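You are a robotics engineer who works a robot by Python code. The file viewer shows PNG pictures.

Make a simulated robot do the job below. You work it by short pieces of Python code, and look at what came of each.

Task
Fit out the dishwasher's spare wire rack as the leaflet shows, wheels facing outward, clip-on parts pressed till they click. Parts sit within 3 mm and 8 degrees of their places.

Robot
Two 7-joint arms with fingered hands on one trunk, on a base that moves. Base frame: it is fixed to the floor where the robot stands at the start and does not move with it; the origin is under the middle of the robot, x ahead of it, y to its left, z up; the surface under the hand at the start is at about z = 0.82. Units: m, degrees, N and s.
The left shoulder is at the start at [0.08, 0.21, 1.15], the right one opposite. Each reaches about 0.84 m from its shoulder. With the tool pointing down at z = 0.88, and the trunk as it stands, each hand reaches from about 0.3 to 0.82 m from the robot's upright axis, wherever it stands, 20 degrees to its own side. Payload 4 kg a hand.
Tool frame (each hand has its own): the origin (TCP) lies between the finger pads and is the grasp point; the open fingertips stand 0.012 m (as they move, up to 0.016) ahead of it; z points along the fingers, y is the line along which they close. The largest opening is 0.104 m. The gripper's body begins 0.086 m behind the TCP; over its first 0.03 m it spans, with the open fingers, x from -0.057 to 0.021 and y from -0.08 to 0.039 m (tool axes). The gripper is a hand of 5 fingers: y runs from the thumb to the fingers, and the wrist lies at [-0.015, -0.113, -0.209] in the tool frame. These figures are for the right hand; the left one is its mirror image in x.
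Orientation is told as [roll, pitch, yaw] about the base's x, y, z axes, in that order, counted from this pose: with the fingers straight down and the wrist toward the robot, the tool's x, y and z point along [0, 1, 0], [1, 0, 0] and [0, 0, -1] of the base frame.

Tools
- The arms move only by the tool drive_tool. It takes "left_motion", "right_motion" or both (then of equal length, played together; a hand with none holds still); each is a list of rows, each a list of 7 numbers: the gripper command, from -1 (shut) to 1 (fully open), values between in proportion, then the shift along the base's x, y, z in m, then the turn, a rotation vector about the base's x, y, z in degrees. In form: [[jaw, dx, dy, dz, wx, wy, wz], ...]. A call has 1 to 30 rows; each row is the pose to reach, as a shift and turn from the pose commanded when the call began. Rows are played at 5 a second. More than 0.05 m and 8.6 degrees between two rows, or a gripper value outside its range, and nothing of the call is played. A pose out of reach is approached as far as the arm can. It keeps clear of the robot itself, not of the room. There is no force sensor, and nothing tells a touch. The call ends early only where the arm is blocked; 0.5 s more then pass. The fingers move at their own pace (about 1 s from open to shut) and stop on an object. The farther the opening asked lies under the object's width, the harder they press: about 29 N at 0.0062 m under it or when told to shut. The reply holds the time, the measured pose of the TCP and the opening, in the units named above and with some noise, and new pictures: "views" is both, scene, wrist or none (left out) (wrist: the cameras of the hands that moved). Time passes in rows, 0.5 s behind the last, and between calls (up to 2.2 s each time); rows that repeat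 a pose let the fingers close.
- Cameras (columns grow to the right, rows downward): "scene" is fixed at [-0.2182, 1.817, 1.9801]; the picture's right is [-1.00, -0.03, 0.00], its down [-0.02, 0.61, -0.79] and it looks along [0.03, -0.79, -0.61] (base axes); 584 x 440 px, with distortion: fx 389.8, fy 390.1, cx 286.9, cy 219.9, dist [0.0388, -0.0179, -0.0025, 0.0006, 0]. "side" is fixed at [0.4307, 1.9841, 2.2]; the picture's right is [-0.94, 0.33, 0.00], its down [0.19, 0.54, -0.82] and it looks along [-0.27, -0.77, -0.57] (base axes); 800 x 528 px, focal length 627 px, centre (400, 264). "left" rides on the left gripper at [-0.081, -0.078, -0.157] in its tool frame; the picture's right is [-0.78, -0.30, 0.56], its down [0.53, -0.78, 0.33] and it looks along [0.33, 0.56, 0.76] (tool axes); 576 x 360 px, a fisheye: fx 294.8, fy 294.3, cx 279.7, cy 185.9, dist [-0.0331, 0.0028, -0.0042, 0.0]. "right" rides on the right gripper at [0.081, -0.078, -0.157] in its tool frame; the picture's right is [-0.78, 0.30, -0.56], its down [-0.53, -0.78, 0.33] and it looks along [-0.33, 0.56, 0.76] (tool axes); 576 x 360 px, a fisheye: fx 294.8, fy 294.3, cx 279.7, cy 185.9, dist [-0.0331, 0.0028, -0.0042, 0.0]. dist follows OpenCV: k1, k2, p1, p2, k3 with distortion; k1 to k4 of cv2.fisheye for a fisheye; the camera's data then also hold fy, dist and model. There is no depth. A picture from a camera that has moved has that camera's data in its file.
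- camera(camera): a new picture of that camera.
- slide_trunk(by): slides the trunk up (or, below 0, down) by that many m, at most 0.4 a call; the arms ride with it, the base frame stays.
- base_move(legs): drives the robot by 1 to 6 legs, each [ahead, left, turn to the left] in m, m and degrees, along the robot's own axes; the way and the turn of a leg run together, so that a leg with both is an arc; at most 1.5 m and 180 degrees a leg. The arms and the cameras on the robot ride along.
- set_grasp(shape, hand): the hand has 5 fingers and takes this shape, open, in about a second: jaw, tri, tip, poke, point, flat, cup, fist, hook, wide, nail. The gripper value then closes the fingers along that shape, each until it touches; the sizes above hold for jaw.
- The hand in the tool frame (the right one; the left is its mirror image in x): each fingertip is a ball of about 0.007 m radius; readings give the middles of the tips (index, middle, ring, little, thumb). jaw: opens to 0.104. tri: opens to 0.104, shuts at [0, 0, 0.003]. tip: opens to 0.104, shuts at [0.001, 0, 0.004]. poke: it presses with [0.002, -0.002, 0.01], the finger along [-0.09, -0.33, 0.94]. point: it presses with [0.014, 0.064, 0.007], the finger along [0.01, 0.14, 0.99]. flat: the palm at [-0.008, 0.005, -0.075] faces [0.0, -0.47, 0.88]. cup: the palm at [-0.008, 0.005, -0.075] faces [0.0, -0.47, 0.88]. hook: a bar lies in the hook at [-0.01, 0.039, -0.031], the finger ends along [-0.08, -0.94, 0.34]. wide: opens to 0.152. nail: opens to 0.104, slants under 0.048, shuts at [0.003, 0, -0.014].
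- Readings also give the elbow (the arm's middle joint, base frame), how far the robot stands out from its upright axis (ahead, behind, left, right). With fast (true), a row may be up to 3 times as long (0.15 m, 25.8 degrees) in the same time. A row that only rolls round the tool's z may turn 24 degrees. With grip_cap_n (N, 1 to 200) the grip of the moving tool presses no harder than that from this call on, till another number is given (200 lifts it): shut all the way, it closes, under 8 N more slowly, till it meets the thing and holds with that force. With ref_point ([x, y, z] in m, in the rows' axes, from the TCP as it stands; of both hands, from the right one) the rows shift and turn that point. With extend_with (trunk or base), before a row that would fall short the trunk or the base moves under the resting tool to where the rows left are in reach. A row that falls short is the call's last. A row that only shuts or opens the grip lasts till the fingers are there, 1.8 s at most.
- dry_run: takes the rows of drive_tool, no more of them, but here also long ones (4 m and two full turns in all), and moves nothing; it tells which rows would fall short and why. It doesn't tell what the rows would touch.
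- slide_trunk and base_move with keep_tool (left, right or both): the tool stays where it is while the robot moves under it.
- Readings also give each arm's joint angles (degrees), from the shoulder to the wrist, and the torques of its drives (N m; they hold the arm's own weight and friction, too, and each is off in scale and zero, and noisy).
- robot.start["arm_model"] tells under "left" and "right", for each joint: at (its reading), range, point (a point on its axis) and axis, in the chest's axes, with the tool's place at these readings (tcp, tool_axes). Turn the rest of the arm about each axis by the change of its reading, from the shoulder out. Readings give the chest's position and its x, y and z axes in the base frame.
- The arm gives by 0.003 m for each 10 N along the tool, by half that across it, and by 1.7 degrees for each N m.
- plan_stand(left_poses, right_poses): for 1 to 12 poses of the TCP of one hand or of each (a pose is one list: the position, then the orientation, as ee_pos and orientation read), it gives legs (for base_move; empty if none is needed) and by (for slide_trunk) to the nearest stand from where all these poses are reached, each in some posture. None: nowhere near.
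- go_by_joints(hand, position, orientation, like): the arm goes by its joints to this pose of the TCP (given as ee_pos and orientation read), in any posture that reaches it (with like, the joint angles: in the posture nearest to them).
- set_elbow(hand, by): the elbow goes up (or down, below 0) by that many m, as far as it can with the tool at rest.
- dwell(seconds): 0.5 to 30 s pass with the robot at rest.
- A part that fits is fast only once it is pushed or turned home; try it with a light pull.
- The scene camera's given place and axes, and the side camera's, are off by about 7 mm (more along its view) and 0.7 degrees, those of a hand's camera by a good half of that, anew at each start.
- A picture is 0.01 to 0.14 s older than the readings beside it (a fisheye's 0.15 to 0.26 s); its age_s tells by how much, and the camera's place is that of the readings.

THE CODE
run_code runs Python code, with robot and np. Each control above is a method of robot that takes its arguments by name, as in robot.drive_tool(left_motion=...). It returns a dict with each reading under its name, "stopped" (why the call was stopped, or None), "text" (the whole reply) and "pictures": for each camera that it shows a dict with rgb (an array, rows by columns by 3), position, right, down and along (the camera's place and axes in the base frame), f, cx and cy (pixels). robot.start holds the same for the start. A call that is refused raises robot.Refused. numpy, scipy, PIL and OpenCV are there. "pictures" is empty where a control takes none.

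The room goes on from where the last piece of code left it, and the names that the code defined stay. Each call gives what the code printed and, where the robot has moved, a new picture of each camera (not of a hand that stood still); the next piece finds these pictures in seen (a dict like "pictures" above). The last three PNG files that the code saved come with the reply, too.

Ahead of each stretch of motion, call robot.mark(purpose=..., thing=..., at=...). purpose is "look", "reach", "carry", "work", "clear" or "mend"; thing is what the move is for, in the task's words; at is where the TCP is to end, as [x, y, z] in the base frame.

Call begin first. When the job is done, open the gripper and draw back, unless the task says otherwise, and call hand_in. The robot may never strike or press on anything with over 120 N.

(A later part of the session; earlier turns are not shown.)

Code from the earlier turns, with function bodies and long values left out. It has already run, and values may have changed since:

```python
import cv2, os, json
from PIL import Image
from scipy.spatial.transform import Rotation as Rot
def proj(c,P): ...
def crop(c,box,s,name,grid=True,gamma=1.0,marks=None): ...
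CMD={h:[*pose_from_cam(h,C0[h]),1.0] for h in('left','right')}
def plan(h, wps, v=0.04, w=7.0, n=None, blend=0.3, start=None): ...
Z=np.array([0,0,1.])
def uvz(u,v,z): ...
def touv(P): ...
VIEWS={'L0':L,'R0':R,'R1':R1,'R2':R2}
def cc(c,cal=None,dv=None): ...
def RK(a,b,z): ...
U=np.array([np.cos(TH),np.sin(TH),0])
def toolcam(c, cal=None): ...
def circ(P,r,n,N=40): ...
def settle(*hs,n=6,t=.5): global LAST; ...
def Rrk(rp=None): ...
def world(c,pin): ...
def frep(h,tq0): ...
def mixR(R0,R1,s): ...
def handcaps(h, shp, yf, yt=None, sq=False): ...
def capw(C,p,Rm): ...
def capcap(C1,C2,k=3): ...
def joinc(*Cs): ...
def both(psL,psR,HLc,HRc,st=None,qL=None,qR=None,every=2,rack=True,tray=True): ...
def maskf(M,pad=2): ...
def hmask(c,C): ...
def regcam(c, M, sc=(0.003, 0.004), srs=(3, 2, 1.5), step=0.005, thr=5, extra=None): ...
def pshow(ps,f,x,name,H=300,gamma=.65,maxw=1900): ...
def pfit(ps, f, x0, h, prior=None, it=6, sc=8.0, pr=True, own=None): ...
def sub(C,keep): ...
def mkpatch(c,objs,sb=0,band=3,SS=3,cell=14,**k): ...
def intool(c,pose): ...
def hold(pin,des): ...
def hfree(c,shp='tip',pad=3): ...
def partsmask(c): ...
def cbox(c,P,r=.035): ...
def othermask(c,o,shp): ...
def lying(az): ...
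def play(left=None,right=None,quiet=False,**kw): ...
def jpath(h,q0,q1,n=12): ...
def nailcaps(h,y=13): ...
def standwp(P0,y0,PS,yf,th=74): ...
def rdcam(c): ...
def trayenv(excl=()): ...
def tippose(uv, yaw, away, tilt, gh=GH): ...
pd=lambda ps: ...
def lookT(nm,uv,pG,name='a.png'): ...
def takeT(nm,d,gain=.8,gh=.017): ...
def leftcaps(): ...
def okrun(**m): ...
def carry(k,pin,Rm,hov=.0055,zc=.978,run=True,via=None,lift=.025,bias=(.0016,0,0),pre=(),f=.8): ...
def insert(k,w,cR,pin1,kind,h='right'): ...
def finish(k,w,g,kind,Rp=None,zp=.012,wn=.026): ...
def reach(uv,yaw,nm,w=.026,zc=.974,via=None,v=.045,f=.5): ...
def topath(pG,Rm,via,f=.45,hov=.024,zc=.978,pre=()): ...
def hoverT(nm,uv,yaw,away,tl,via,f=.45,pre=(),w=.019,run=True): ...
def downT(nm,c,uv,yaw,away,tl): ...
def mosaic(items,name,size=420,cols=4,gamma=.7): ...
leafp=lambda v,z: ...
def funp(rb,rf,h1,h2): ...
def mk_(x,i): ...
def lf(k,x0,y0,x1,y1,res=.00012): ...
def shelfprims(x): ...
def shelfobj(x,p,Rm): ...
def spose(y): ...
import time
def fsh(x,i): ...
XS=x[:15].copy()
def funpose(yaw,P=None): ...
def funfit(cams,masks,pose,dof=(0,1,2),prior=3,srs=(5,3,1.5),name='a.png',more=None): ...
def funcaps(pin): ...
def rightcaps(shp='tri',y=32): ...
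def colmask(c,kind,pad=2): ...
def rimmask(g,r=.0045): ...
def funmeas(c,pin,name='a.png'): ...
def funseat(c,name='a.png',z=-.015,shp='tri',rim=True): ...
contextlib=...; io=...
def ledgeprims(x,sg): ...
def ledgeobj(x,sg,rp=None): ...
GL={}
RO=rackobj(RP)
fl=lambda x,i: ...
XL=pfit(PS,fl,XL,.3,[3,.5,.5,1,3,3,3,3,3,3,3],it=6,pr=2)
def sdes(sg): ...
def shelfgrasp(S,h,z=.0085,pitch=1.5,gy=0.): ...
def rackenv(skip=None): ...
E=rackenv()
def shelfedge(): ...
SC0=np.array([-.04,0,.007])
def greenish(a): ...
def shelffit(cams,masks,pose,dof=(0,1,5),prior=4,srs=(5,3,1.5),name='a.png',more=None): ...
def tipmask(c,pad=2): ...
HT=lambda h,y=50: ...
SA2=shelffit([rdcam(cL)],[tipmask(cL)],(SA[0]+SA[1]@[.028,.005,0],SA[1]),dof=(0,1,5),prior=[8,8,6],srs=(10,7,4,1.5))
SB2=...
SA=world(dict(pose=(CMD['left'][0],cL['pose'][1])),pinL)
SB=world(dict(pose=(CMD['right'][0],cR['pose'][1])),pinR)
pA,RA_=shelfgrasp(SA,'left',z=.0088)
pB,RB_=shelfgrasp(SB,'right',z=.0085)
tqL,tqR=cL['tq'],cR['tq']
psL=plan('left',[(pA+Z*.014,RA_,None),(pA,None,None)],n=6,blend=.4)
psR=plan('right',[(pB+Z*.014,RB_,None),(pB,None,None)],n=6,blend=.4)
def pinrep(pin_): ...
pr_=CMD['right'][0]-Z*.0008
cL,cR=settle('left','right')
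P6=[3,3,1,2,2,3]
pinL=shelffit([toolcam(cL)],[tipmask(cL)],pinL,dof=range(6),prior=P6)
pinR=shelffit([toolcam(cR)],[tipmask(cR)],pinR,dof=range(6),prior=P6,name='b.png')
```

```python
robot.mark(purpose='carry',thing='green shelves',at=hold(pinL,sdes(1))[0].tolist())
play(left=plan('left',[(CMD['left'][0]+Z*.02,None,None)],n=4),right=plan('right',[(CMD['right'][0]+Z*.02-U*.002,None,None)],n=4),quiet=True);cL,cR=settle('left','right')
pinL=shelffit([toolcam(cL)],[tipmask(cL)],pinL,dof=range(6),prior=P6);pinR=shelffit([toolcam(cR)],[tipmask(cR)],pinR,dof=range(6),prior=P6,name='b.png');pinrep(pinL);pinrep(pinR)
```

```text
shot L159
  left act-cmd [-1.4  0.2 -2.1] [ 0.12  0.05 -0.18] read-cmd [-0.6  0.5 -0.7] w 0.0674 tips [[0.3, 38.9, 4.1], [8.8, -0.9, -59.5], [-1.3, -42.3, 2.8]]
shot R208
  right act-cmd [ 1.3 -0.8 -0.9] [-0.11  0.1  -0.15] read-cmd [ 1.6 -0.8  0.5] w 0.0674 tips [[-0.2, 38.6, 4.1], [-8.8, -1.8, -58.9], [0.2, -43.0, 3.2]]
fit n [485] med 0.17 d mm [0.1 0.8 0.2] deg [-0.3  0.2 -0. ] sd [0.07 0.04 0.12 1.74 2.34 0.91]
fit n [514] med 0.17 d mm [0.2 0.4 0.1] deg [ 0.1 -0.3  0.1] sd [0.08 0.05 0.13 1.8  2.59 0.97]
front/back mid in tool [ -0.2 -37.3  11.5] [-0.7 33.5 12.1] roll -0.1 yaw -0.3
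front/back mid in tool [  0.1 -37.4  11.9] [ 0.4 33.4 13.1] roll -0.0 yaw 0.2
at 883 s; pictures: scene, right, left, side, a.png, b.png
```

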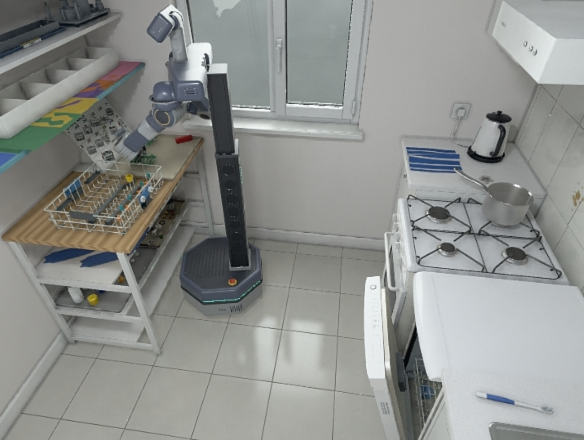

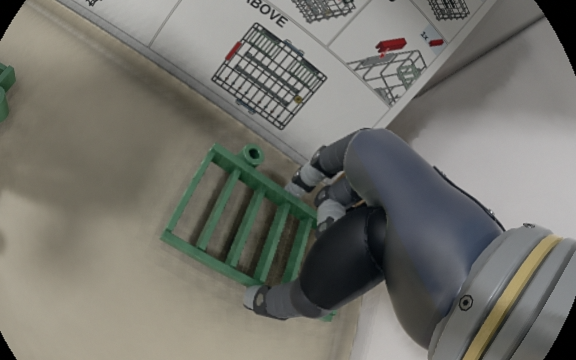

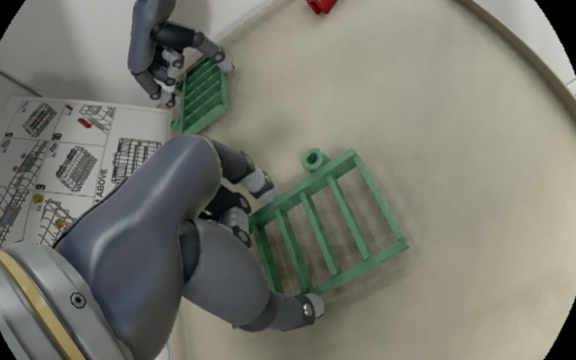

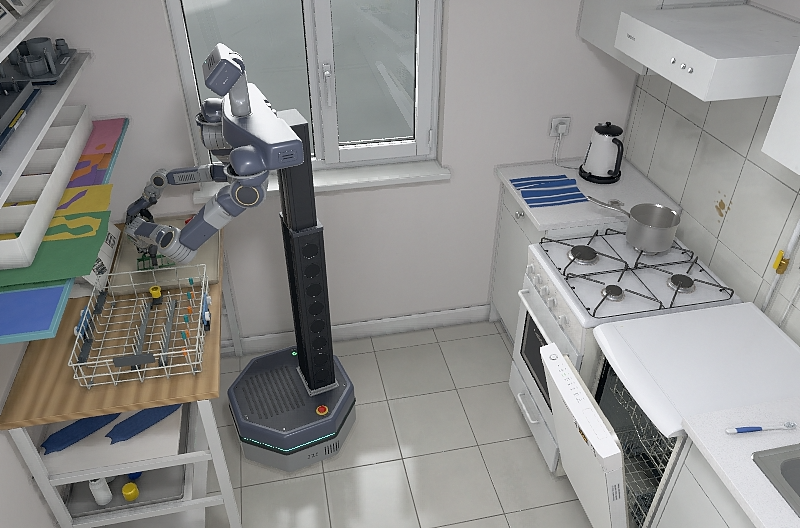

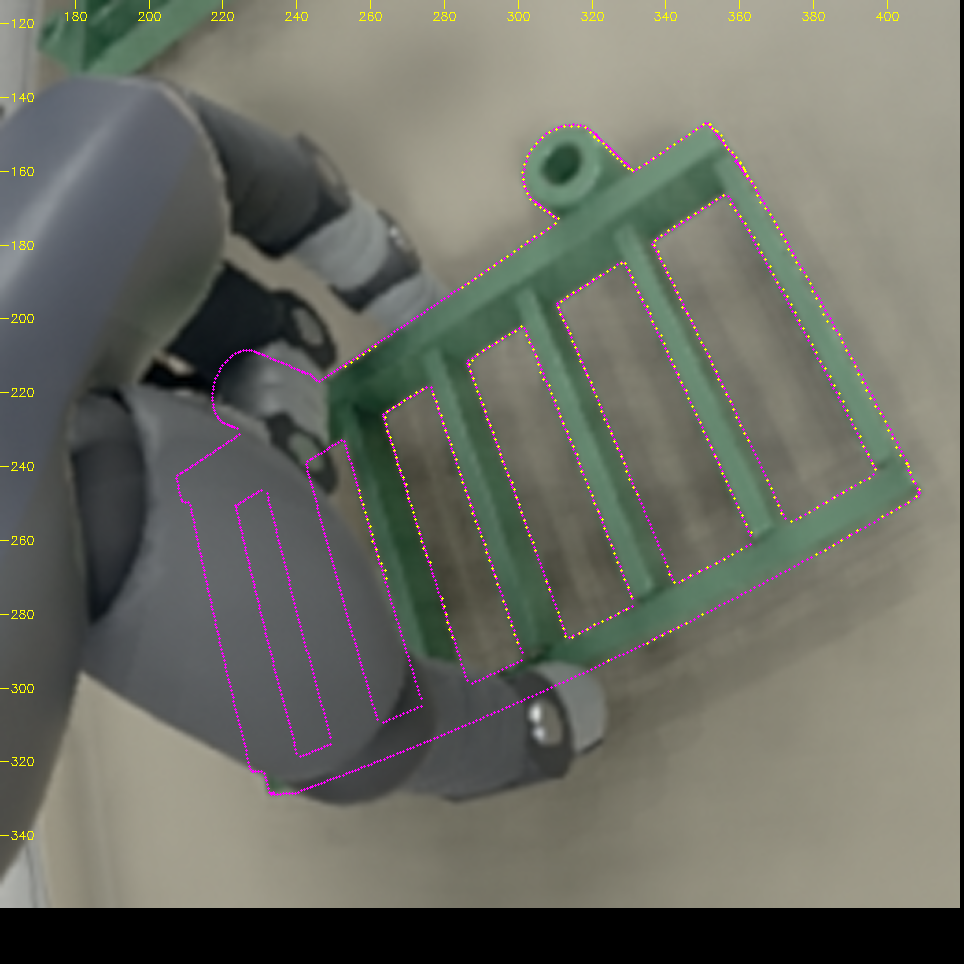

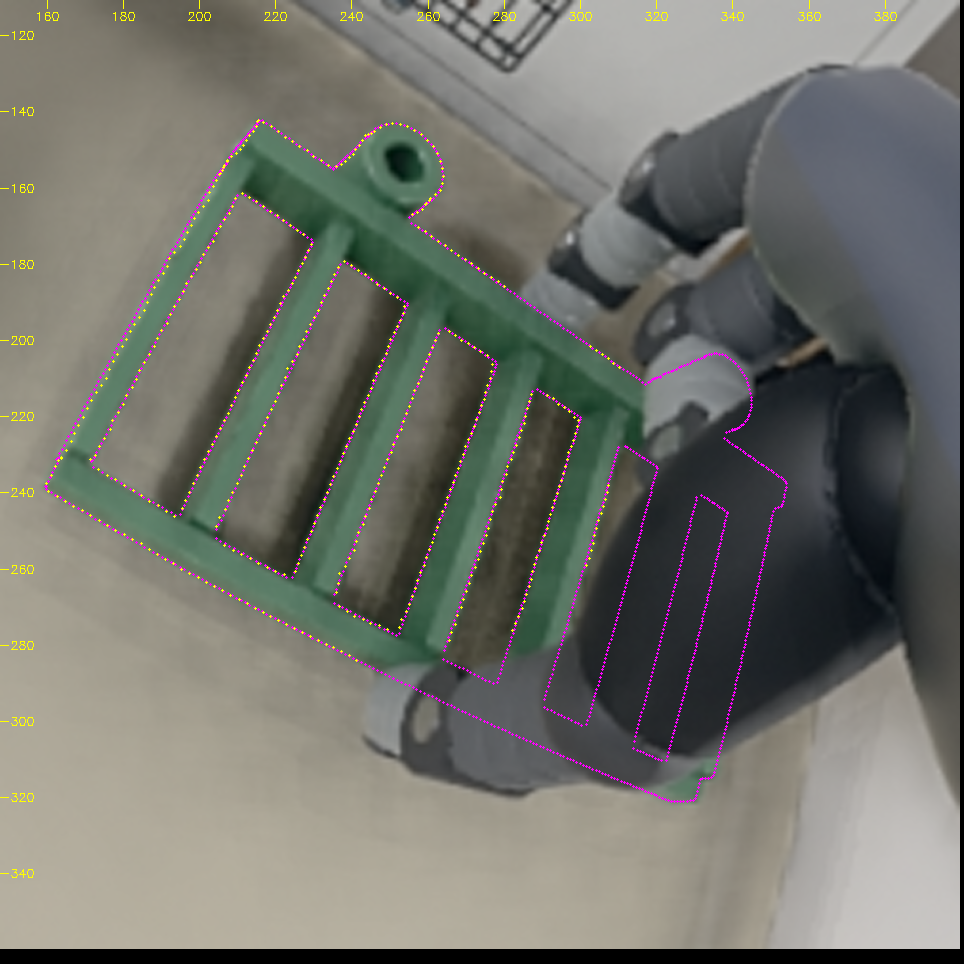

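```python
def shelfcaps(S):
    A=[[-.01,-.0625,.004],[-.01,-.0625,.009],[-.0753,-.063,.0035],[0,.04,.006],[0,-.04,.006]]+[[-.073,.0213*i,.005] for i in range(-3,4)];B=[[-.01,.0625,.004],[-.01,.0625,.009],[-.0753,.063,.0035],[0,.04,.011],[0,-.04,.011]]+[[-.013,.0213*i,.005] for i in range(-3,4)]
    return ['sback']*2+['sfront']+['sleeve']*2+['slat']*7,S[0]+np.array(A)@S[1].T,S[0]+np.array(B)@S[1].T,np.array([.004,.004,.0035,.008,.008]+[.004]*7)
def sh_hover(sg,da,dz): S=sdes(sg);return S[0]+Rrk()@[da,0,0]+Z*dz,S[1]
pL,RL=hold(pinL,sh_hover(1,-.004,.026));pR_,RR=hold(pinR,sh_hover(-1,-.004,.026));bk=Rrk()@[-.016,0,0]
l0,Rl0=CMD['left'][:2];r0,Rr0=CMD['right'][:2]
psL=plan('left',[(uvz(.65,-.04,.93),mixR(Rl0,RL,.1),None,.025),(uvz(.66,.04,.975),mixR(Rl0,RL,.25),None,.036),(pL*[1,1,0]+Z*.972+bk*1.5,RL,None,.042),(pL+bk*.2,None,None,.018),(pL,None,None,.008)],v=.04,w=7.,blend=.35)
psR=plan('right',[(uvz(.725,-.26,.90),None,None,.018),(uvz(.70,-.03,.975),mixR(Rr0,RR,.5),None,.032),(pR_*[1,1,0]+Z*.972+bk*1.5,RR,None,.036),(pR_+bk*.2,None,None,.018),(pR_,None,None,.008)],v=.04,w=7.,blend=.35,n=len(psL))
HLs=joinc(handcaps('left','tip',39,43,True),shelfcaps(pinL));HRs=joinc(handcaps('right','tip',39,43,True),shelfcaps(pinR));print(len(psL))
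oL,oR=both(psL,psR,HLs,HRs,every=2,rack=False,tray=False)
for ps_,H in((psL,HLs),(psR,HRs)): print([capcap(capw(H,x[0],x[1]),E,1)[0] for x in ps_[::2]][-9:])
print(okrun(left=psL,right=psR))
```

```text
21
0 L [-20.  52. -73.  47.  77. -43. -42.] 45 (49, 'table') R [-71. -36.  91.  83.  45. -47. -15.] 30 (45, 'table') ('palm', 'cam', 119.2)
2 L [-15.  52. -73.  59.  65. -48. -26.] 57 (92, 'table') R [-69. -34.  91.  90.  41. -53. -11.] 32 (74, 'table') ('palm', 'cam', 99.3)
4 L [ -7.  51. -72.  73.  56. -55. -13.] 60 (63, 'shelf') R [-66. -29.  88. 101.  32. -60.  -4.] 37 (95, 'leaf') ('palm', 'cam', 78.0)
6 L [  6.  48. -73.  85.  49. -62.  -4.] 53 (46, 'shelf') R [-64. -21.  82. 110.  20. -68.   2.] 37 (92, 'shelf') ('palm', 'cam', 81.4)
8 L [ 20.  44. -74.  92.  44. -65.  -1.] 50 (49, 'shelf') R [-60. -10.  72. 117.   6. -75.   6.] 30 (80, 'shelf') ('sback', 'slat', 92.5)
10 L [ 33.  41. -74.  96.  41. -67.  -0.] 48 (51, 'shelf') R [-58.  -1.  59. 118.  -8. -80.  13.] 29 (72, 'shelf') ('sback', 'slat', 95.4)
12 L [ 42.  40. -73.  95.  40. -68.   0.] 47 (51, 'shelf') R [-59.   9.  48. 112. -21. -82.  20.] 33 (64, 'shelf') ('cam', 'cam', 79.7)
14 L [ 48.  41. -70.  92.  39. -67.   1.] 48 (47, 'shelf') R [-60.  19.  41. 102. -32. -82.  26.] 33 (57, 'shelf') ('cam', 'cam', 58.7)
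16 L [ 50.  43. -66.  85.  38. -66.   3.] 49 (44, 'shelf') R [-61.  29.  37.  88. -40. -80.  33.] 35 (51, 'shelf') ('cam', 'cam', 37.9)
18 L [ 47.  42. -65.  78.  37. -60.   2.] 55 (61, 'shelf') R [-59.  31.  37.  80. -40. -74.  36.] 41 (65, 'shelf') ('cam', 'cam', 30.4)
20 L [ 45.  42. -63.  75.  36. -59.   1.] 56 (68, 'shelf') R [-57.  31.  36.  77. -40. -72.  37.] 43 (71, 'shelf') ('cam', 'cam', 30.3)
[('sfront', 'top', 77.5), ('sfront', 'top', 28.0), ('sleeve', 'top', 26.6), ('sback', 'top', 34.1), ('sleeve', 'top', 57.3), ('sleeve', 'top', 50.7), ('sleeve', 'top', 42.8), ('sleeve', 'pin', 18.0), ('sleeve', 'pin', 6.5)]
[('slat', 'top', 274.8), ('slat', 'top', 208.3), ('slat', 'top', 143.7), ('slat', 'top', 78.9), ('sfront', 'top', 27.1), ('sfront', 'top', 26.6), ('sfront', 'top', 29.4), ('sleeve', 'top', 19.5), ('sleeve', 'pin', 6.5)]
True
at 883 s; pictures: scene, side
```

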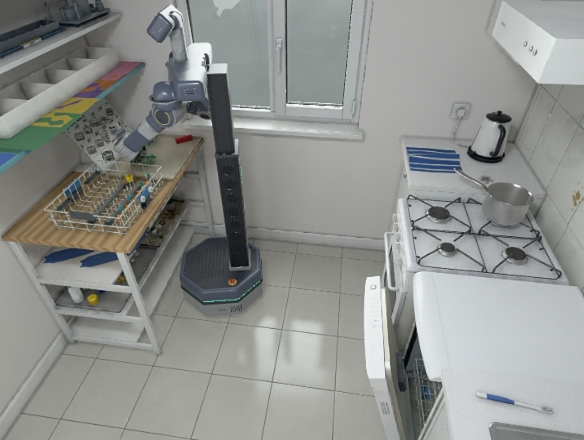

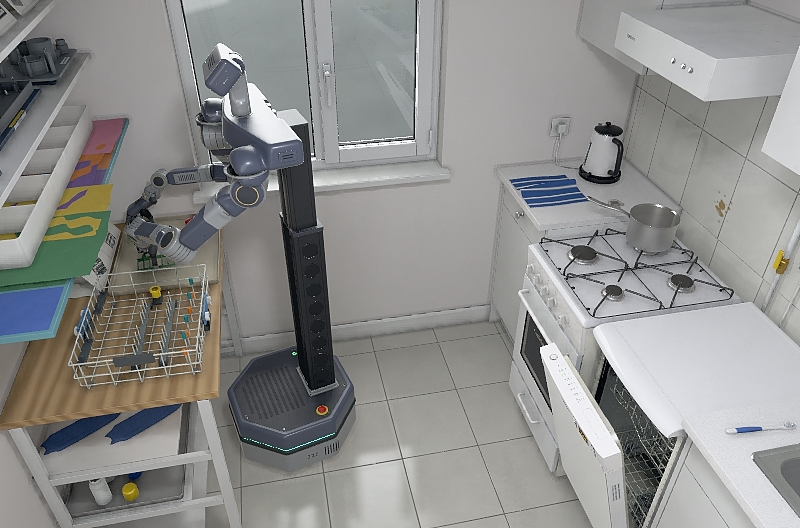

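```python
play(left=psL,right=psR);cL,cR=settle('left','right')
def shmeas(c,pin,sg,name='a.png',other=None,prior=P6):
    M=hfree(c,'tip')[1]|partsmask(cc(c))|colmask(c,'yellow')|colmask(c,'green')
    if other is not None: M=M|othermask(cc(c),other,'tip')
    with contextlib.redirect_stdout(io.StringIO()) as f_: g=regcam(c,M);pin1=shelffit([toolcam(c)],[tipmask(c)],pin,dof=range(6),prior=prior,srs=(4,2.5,1.5),name='c.png')
    print('\n'.join(f_.getvalue().split('\n')[1:-1]));w=world(g,pin1);D=sdes(sg)
    e=[((w[0]+w[1]@[0,s*.04,0])-(D[0]+D[1]@[0,s*.04,0]))@Rrk()*1e3 for s in(1,-1)];print(' ',c['name'],'left sleeve',e[0].round(2),'right sleeve',e[1].round(2),'rot',Rot.from_matrix(D[1].T@w[1]).as_rotvec(degrees=True).round(2));pinrep(pin1)
    mk=[circ(D[0]+D[1]@[0,s*.04,z],.0032,Z) for s in(1,-1) for z in(0,.0177)]+[circ(w[0]+w[1]@[0,s*.04,z],r,w[1][:,2]) for s in(1,-1) for z,r in((XS[2]*1e-3,.004),(XS[2]*1e-3,.008))]+[np.array([RK(a,sg*b,.0642) for a,b in((.1507,.065),(.1749,.065),(.1749,.175),(.1507,.175),(.1507,.065))])]
    b,s=cbox(g,D[0]+D[1]@[-.015,-sg*.02,.012],.06);crop(g,b,s*1.2,name,marks=mk,gamma=.7);return w,pin1,g
wL,pinL,gL=shmeas(cL,pinL,1,'a.png',cR);wR,pinR,gR=shmeas(cR,pinR,-1,'b.png',cL)
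```

```text
left t 888.9 pos [0.8094, 0.3774, 0.9283] [-0.3, -0.5, -7.9] err mm [-0.9 -0.5 -2.5] deg [-0.2  0.  -0. ] w 0.0 q [50.1, 51.7, -80.1, 76.5, 43.9, -52.2, 11.5]
right t 888.9 pos [0.7766, 0.1366, 0.9321] [0.0, -0.8, -8.4] err mm [ 0.7 -2.9  0.6] deg [0.  0.1 0. ] w 0.0673 q [-67.2, 35.9, 54.3, 79.1, -47.0, -66.9, 29.8]
shot L160
  left act-cmd [-0.4  0.9 -2.8] [-0.09  0.01  0.13] read-cmd [-1.  -0.3 -2.5] w 0.0 tips [[-2.0, 2.8, 4.9], [8.8, -0.9, -59.5], [0.2, -7.3, 3.0]]
shot R209
  right act-cmd [ 1.6 -1.7  2.1] [-0.13  0.03 -0.03] read-cmd [ 0.3 -2.6  0.6] w 0.0673 tips [[-0.2, 38.6, 4.1], [-8.8, -1.8, -58.9], [0.2, -43.0, 3.2]]
reg L160 376 shift(a,b,z) [ 0.2 -0.7  0.4] [-0.06 -0.1  -0.13]
fit n [0] med nan d mm [0. 0. 0.] deg [0. 0. 0.] sd [ 3.    3.    1.   34.91 34.91 52.36]
  L160 left sleeve [-4.27  0.15 23.56] right sleeve [-4.27  0.15 23.77] rot [-0.15 -0.1  -0.  ]
front/back mid in tool [ -0.2 -37.3  11.5] [-0.7 33.5 12.1] roll -0.1 yaw -0.3
reg R209 403 shift(a,b,z) [-1.1  1.  -1.8] [ 0.27  0.12 -0.06]
fit n [464] med 0.39 d mm [-0.3  0.4  1.1] deg [-0.6 -1.7  0.1] sd [0.13 0.06 0.16 3.08 4.07 1.67]
  R209 left sleeve [-2.65 -1.07 24.44] right sleeve [-2.97 -1.04 26.65] rot [-1.59 -0.48 -0.22]
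front/back mid in tool [ -0.3 -36.9  13.4] [-0.2 33.9 13.8] roll 1.7 yaw 0.1
at 889 s; pictures: scene, right, left, side, a.png, c.png, b.png
```

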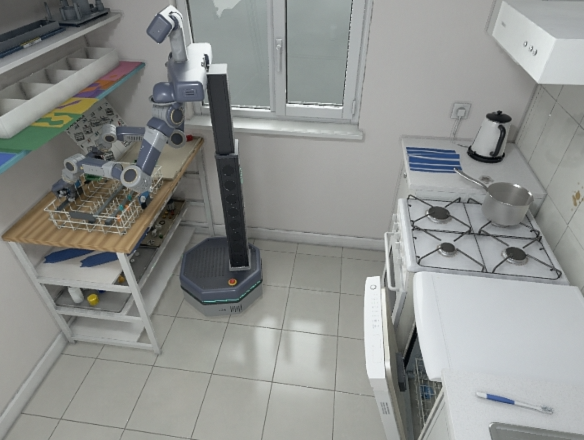

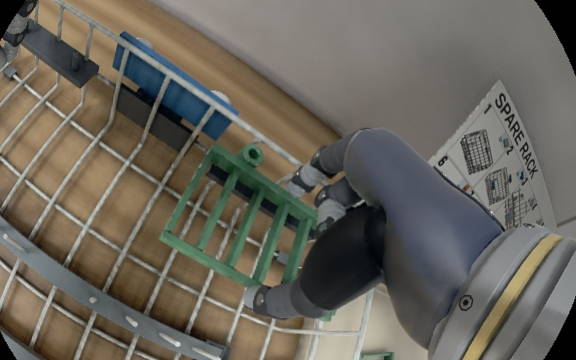

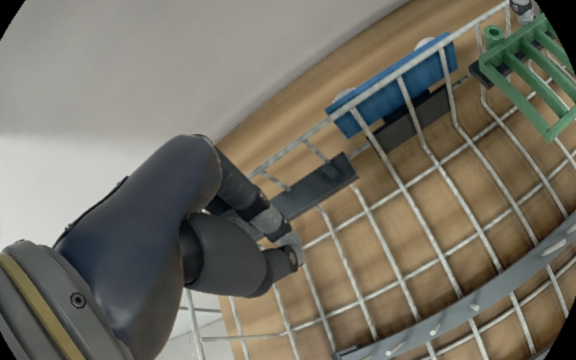

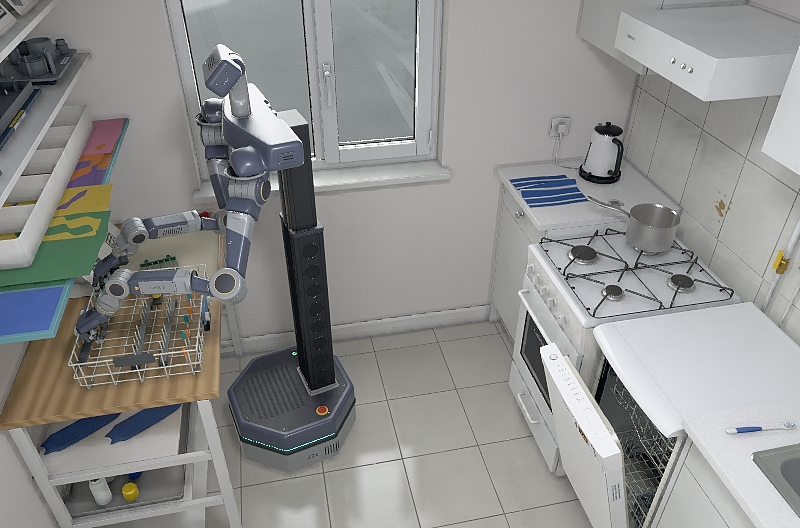

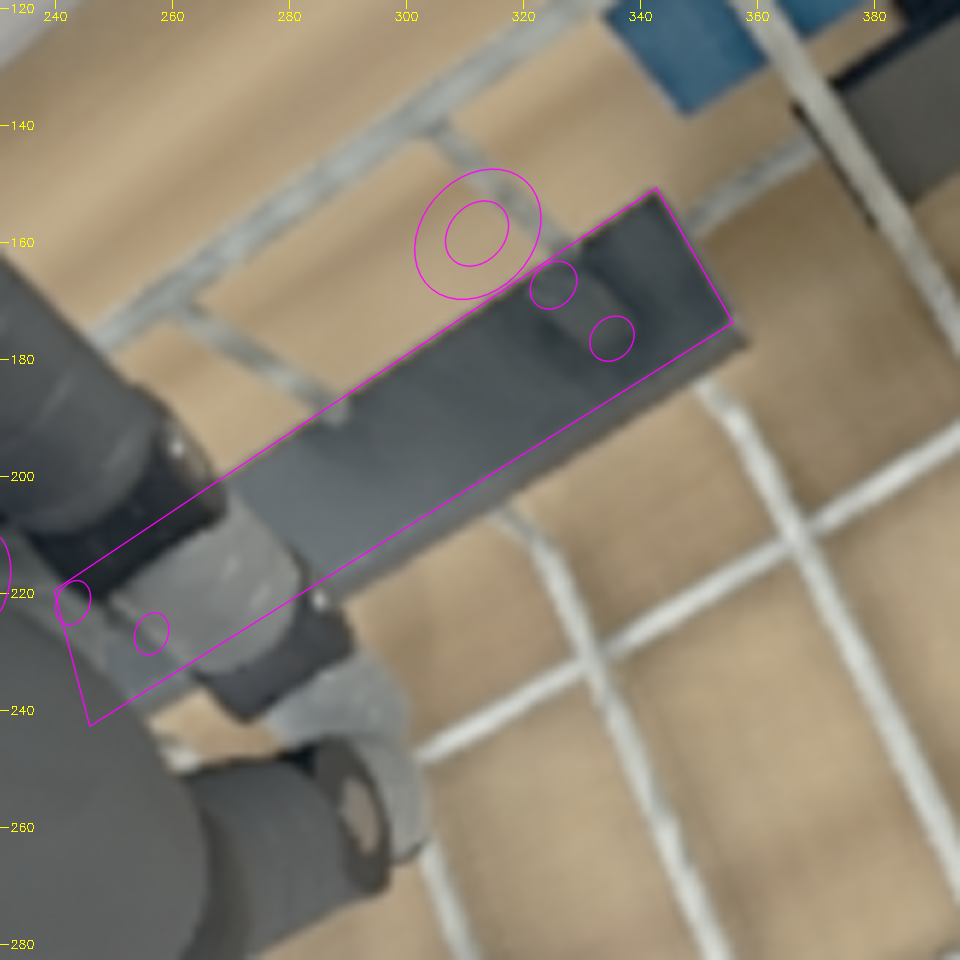

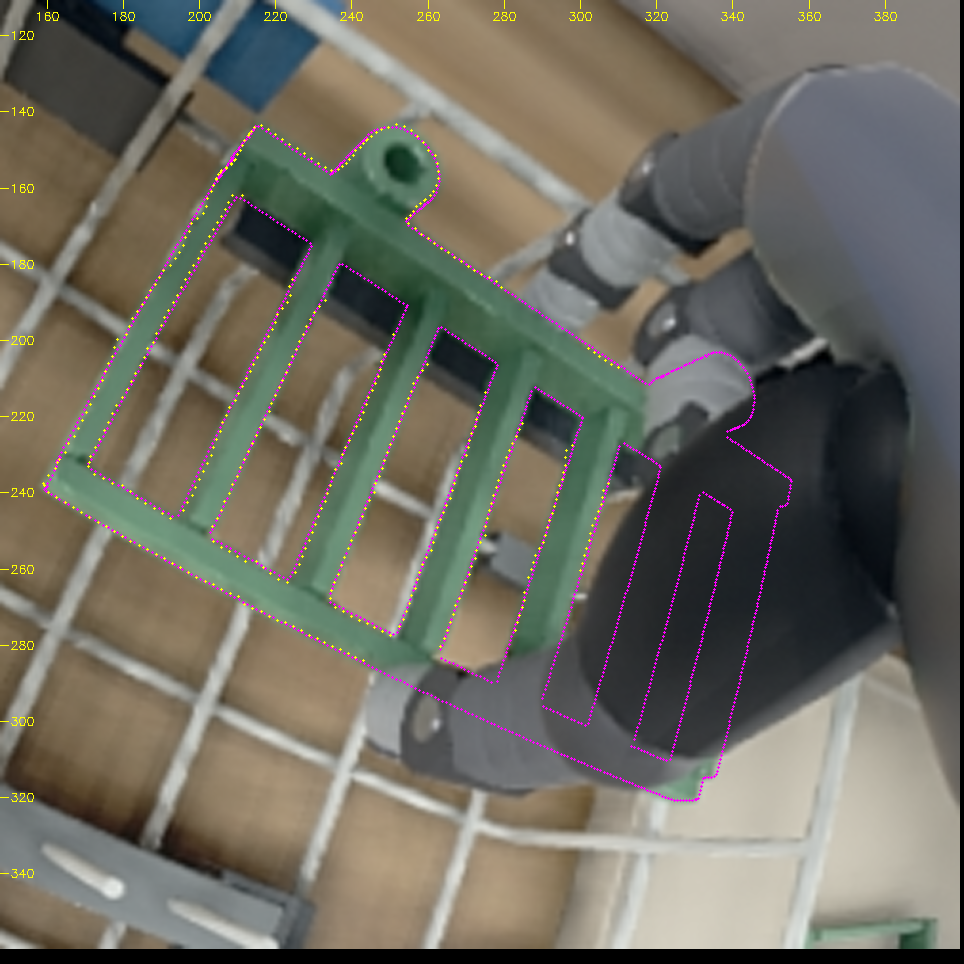

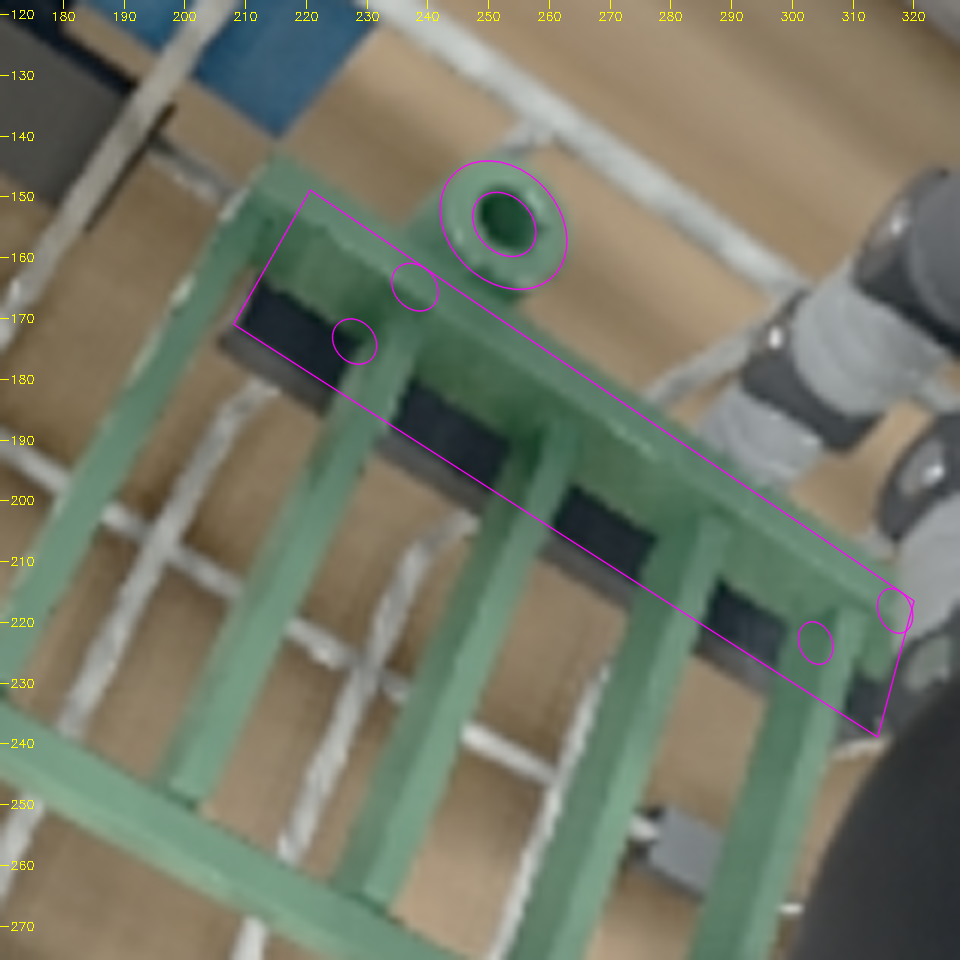

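```python
A_,B_=VIEWS['R208'],VIEWS['R209'];box=[150,130,345,330]
o1=crop(A_,box,4.5,'a.png',gamma=.7);o2=crop(B_,box,4.5,'a.png',gamma=.7);Image.fromarray(np.hstack([o1,o2])).save('a.png')
D_=seen['side'];crop(D_,[110,225,230,305],10,'b.png',gamma=.7)
t0=time.time();tc=toolcam(cR);inv=lambda o:(o[0],o[1],(o[2]-gR['pose'][0])@gR['pose'][1],gR['pose'][1].T@o[3]);stat=[inv(o) for o in [RO]+ledgeobj(XL,-1)]
def f6(x,i,base=None): p,Rm=base or pinR;c0=p+Rm@SC0;R2=Rm@Rot.from_rotvec(np.radians(x[3:])).as_matrix();return shelfobj(XS,c0+Rm@(x[:3]*1e-3)-R2@SC0,R2)
PS=[mkpatch(tc,f6(np.zeros(6),0),SS=2,band=2,static=stat,mask=tipmask(cR))];x=pfit(PS,f6,np.zeros(6),[.3,.3,.4,.4,.4,.2],3,it=5,pr=2);o=f6(x,0)[0];pinR2=(o[2],o[3]);pinrep(pinR2);pshow(PS,f6,x,'c.png',H=600);print(time.time()-t0)
```

```text
pfit it 4 rms 8.2 x [-0.77, 0.42, 1.17, 1.28, 0.64, 0.1] sd [0.04, 0.02, 0.06, 0.06, 0.06, 0.03]
front/back mid in tool [  0.3 -37.7  11.8] [ 0.5 33.  13. ] roll 0.4 yaw 0.2
14.686622858047485
at 889 s; pictures: a.png, b.png, c.png
```

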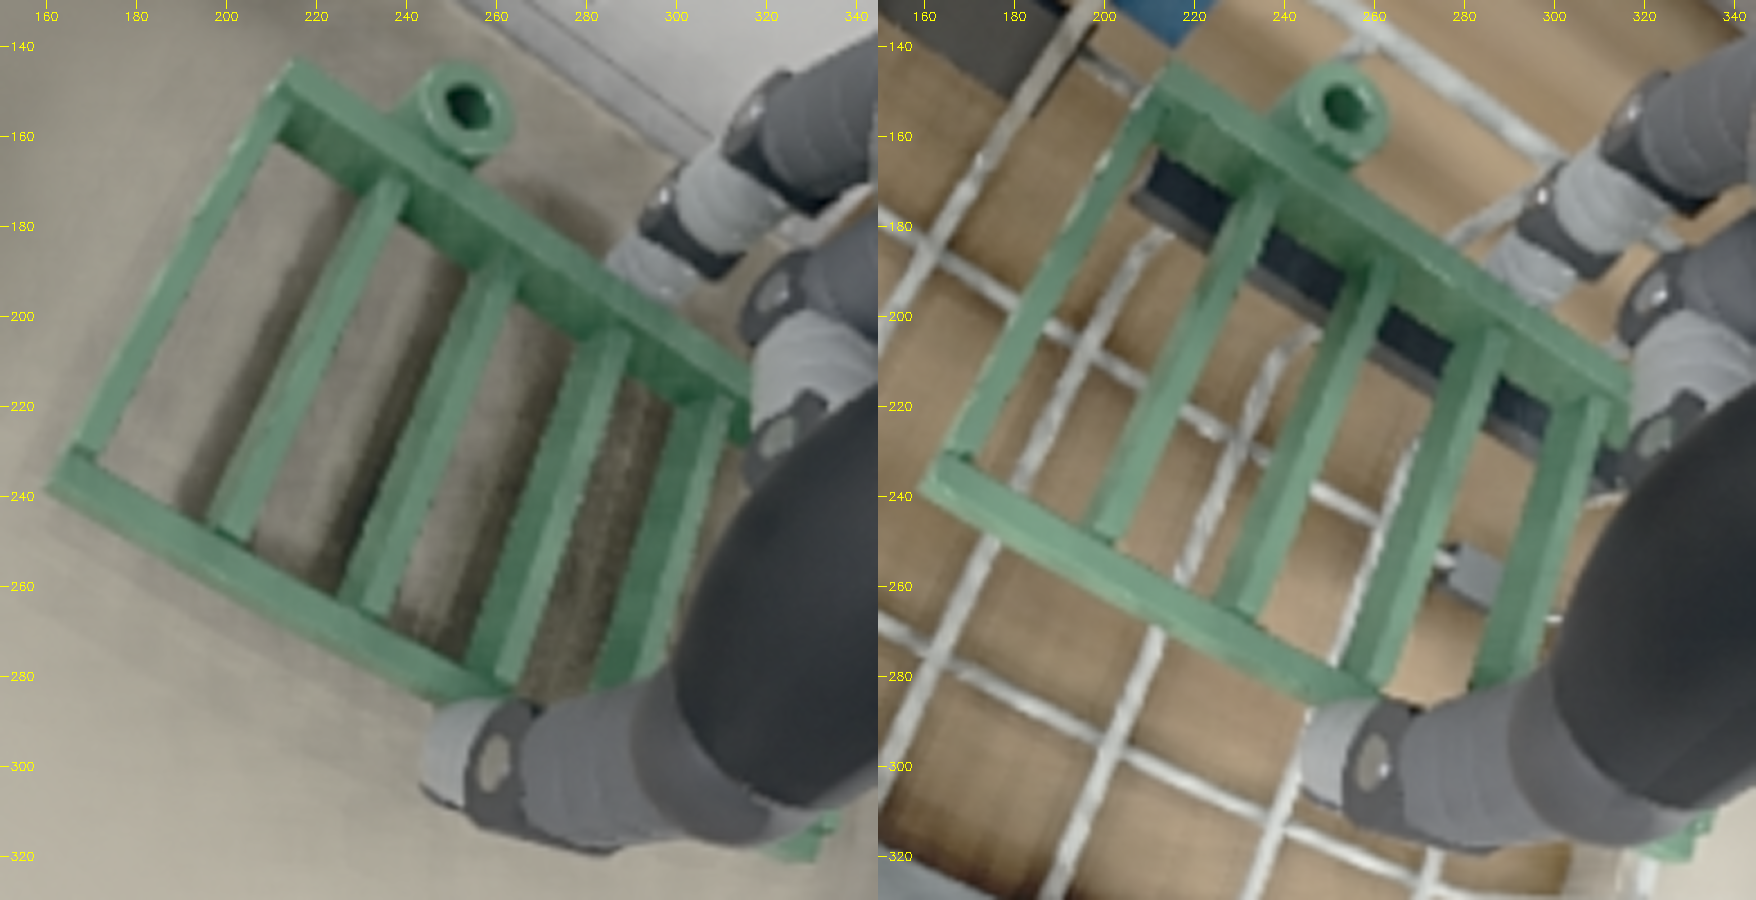

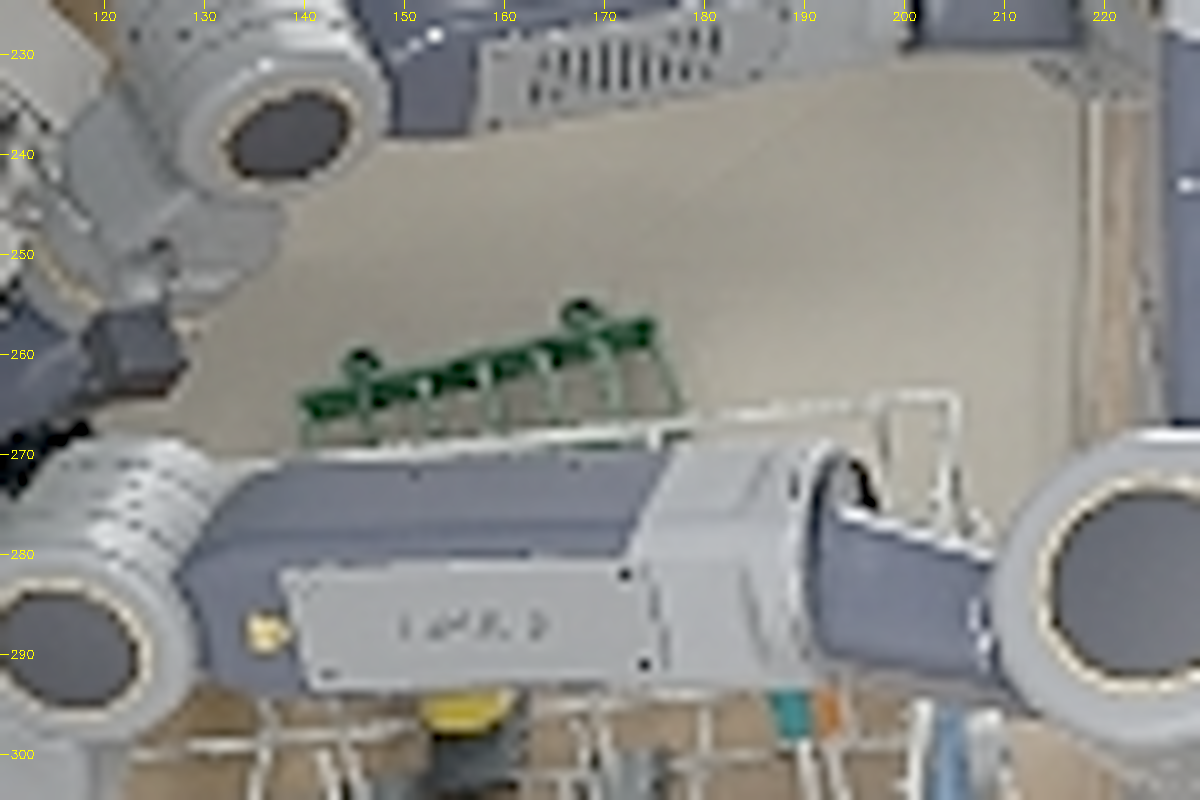

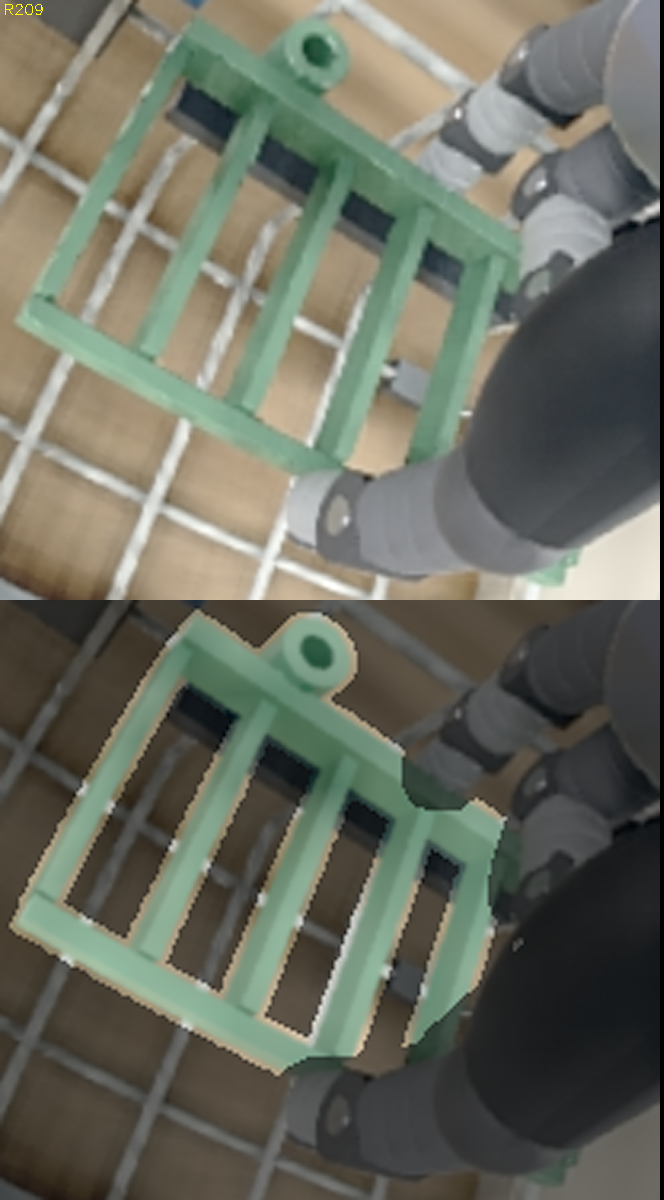

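```python
def sixobj(base): 
    def f(x,i): p,Rm=base;c0=p+Rm@SC0;R2=Rm@Rot.from_rotvec(np.radians(x[3:6])).as_matrix();return shelfobj(XS,c0+Rm@(x[:3]*1e-3)-R2@SC0,R2)
    return f
def shrender(gs,w,sg,shp=None,name='c.png',prior=3,it=4):
    f=sixobj(w);stat=[RO]+ledgeobj(XL,sg);PS=[]
    for g in gs:
        c=VIEWS[g['name']];M=hfree(c,'tip')[1]
        t=c['tips']*1e3;C=handcaps(c['hand'],'tip',abs(t[0][1]),abs(t[4][1]));M=M|hmask(c,sub(C,lambda i:not C[0][i].startswith('cam')))
        for o in gs:
            if o is not g: M=M|othermask(g,o,'tip')
        PS.append(mkpatch(g,f(np.zeros(6),0),SS=2,band=2,static=stat,mask=maskf(M,2)))
    x=pfit(PS,f,np.zeros(6),[.3,.3,.4,.4,.4,.2],prior,it=it,pr=True);o=f(x,0)[0];pshow(PS,f,x,name,H=500);return o[2],o[3]
def shrep(w,sg):
    D=sdes(sg);e=[((w[0]+w[1]@[0,s*.04,0])-(D[0]+D[1]@[0,s*.04,0]))@Rrk()*1e3 for s in(1,-1)];print('  left sleeve',e[0].round(2),'right sleeve',e[1].round(2),'rot',Rot.from_matrix(D[1].T@w[1]).as_rotvec(degrees=True).round(2))
wR=world(gR,pinR2);shrep(wR,-1);w2=shrender([gR,gL],wR,-1);shrep(w2,-1);w3=shrender([gL],wR,-1,name='a.png',prior=[3,3,.5,.3,.3,.3]);shrep(w3,-1)
PS=[mkpatch(gR,ledgeobj(XL,1),SS=3,static=[RO],mask=maskf(hfree(cR,'tip')[1]|othermask(gR,gL,'tip'),2)),mkpatch(gL,ledgeobj(XL,1),SS=3,static=[RO],mask=tipmask(cL))]
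print(pfit(PS,lambda x,i:ledgeobj(np.r_[x[0],x[1],x[1]+80.2,XL[3],x[2],XL[5:]],1),[158.7,80,81.8],.3,2,it=4,pr=2));pshow(PS,lambda x,i:ledgeobj(XL,1),0,'b.png')
```

```text
left sleeve [-3.58 -0.37 26.04] right sleeve [-3.75 -0.37 26.46] rot [-0.3   0.16 -0.12]
pfit it 2 rms 10.4 x [0.17, -0.07, -0.23, -0.29, -0.22, -0.03]
  left sleeve [-3.37 -0.49 25.76] right sleeve [-3.57 -0.49 26.59] rot [-0.59 -0.07 -0.15]
pfit it 2 rms 12.7 x [-0.05, 0.25, -0.04, -0.14, -0.16, -0.12]
  left sleeve [-3.52 -0.23 26.01] right sleeve [-3.86 -0.22 26.63] rot [-0.44 -0.01 -0.24]
pfit it 3 rms 6.7 x [160.29, 80.46, 80.16] sd [0.22, 0.17, 0.38]
[160.28761704  80.45635227  80.15701383]
at 889 s; pictures: c.png, a.png, b.png
```

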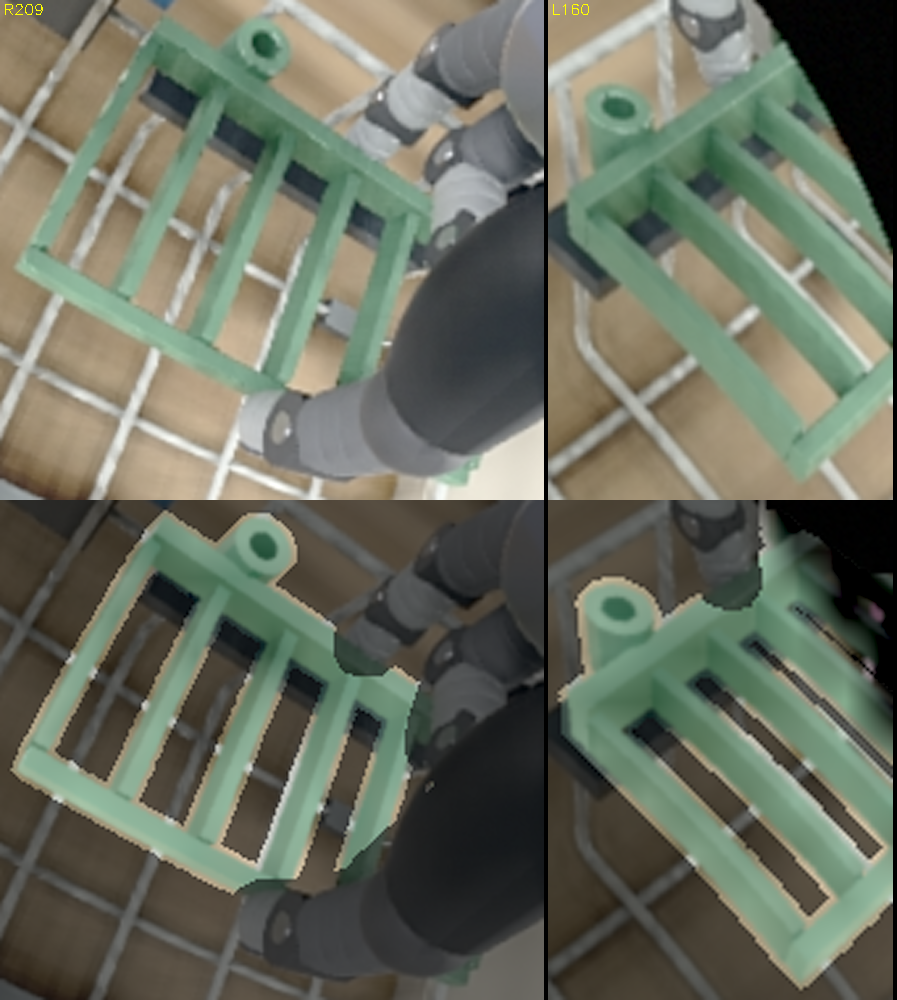

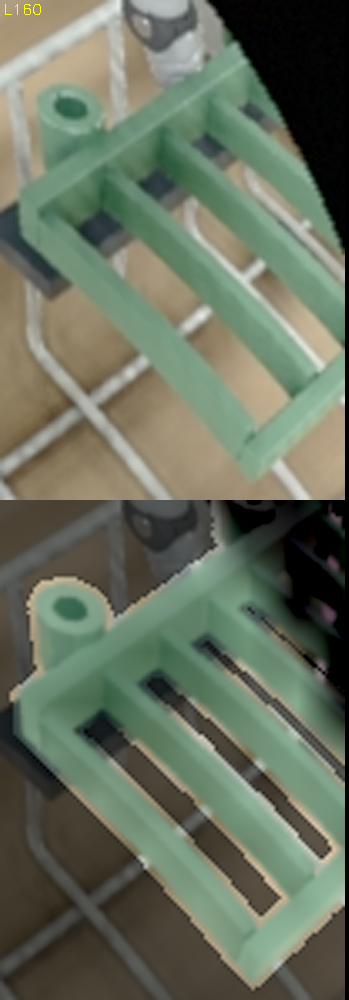

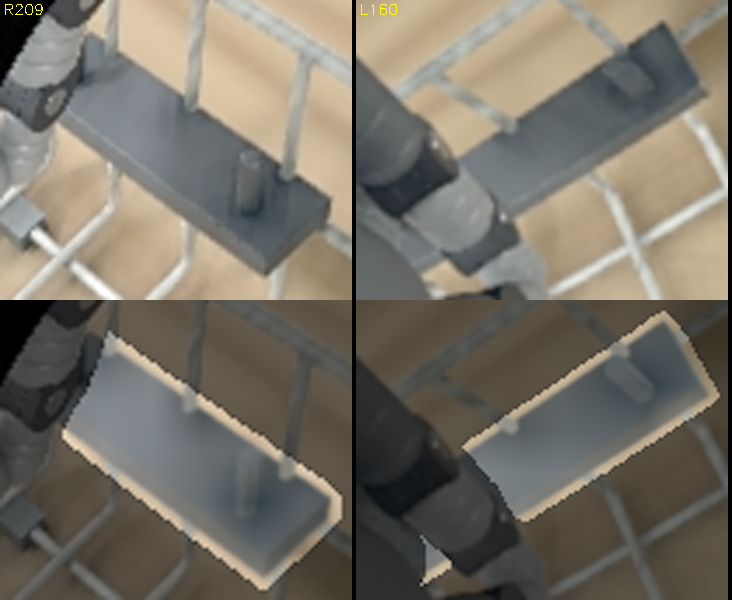

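```python
GL['R209']=gR;GL['L160']=gL
def pinmk(b,a=.159,zt=.0815): 
    return [circ(RK(a,b,zt),.0032,Z),circ(RK(a,b,.0642),.0032,Z)]
its=[('R209',.08),('L160',.08),('R105',.08),('R114',.08),('R96',-.16),('R94',-.16),('L126',-.08),('L128',-.08),('L140',-.16),('L151',-.16),('L126',-.16),('L128',-.16)]
T=[]
for k,b in its:
    g_=GL[k];bx,s=cbox(g_,RK(.159,b,.073),.016);o=crop(g_,bx,s*.58,'a.png',gamma=1,grid=False);im=o.astype(float);lo,hi=np.percentile(im,2),np.percentile(im,75);o=np.ascontiguousarray(np.clip((im-lo)/(hi-lo)*200+20,0,255).astype(np.uint8));s*=.58
    for P in pinmk(b):
        for q in (proj(g_,P)-np.array(bx[:2])+.5)*s-.5: cv2.circle(o,(int(round(q[0])),int(round(q[1]))),1,(255,0,255),-1)
    cv2.putText(o,k,(5,18),0,.6,(255,0,255),2);T.append(np.pad(o,((0,470-o.shape[0]),(0,470-o.shape[1]),(0,0))))
Image.fromarray(np.vstack([np.hstack(T[i:i+4]) for i in(0,4,8)])).save('a.png')
```

```text
at 889 s; pictures: a.png
```

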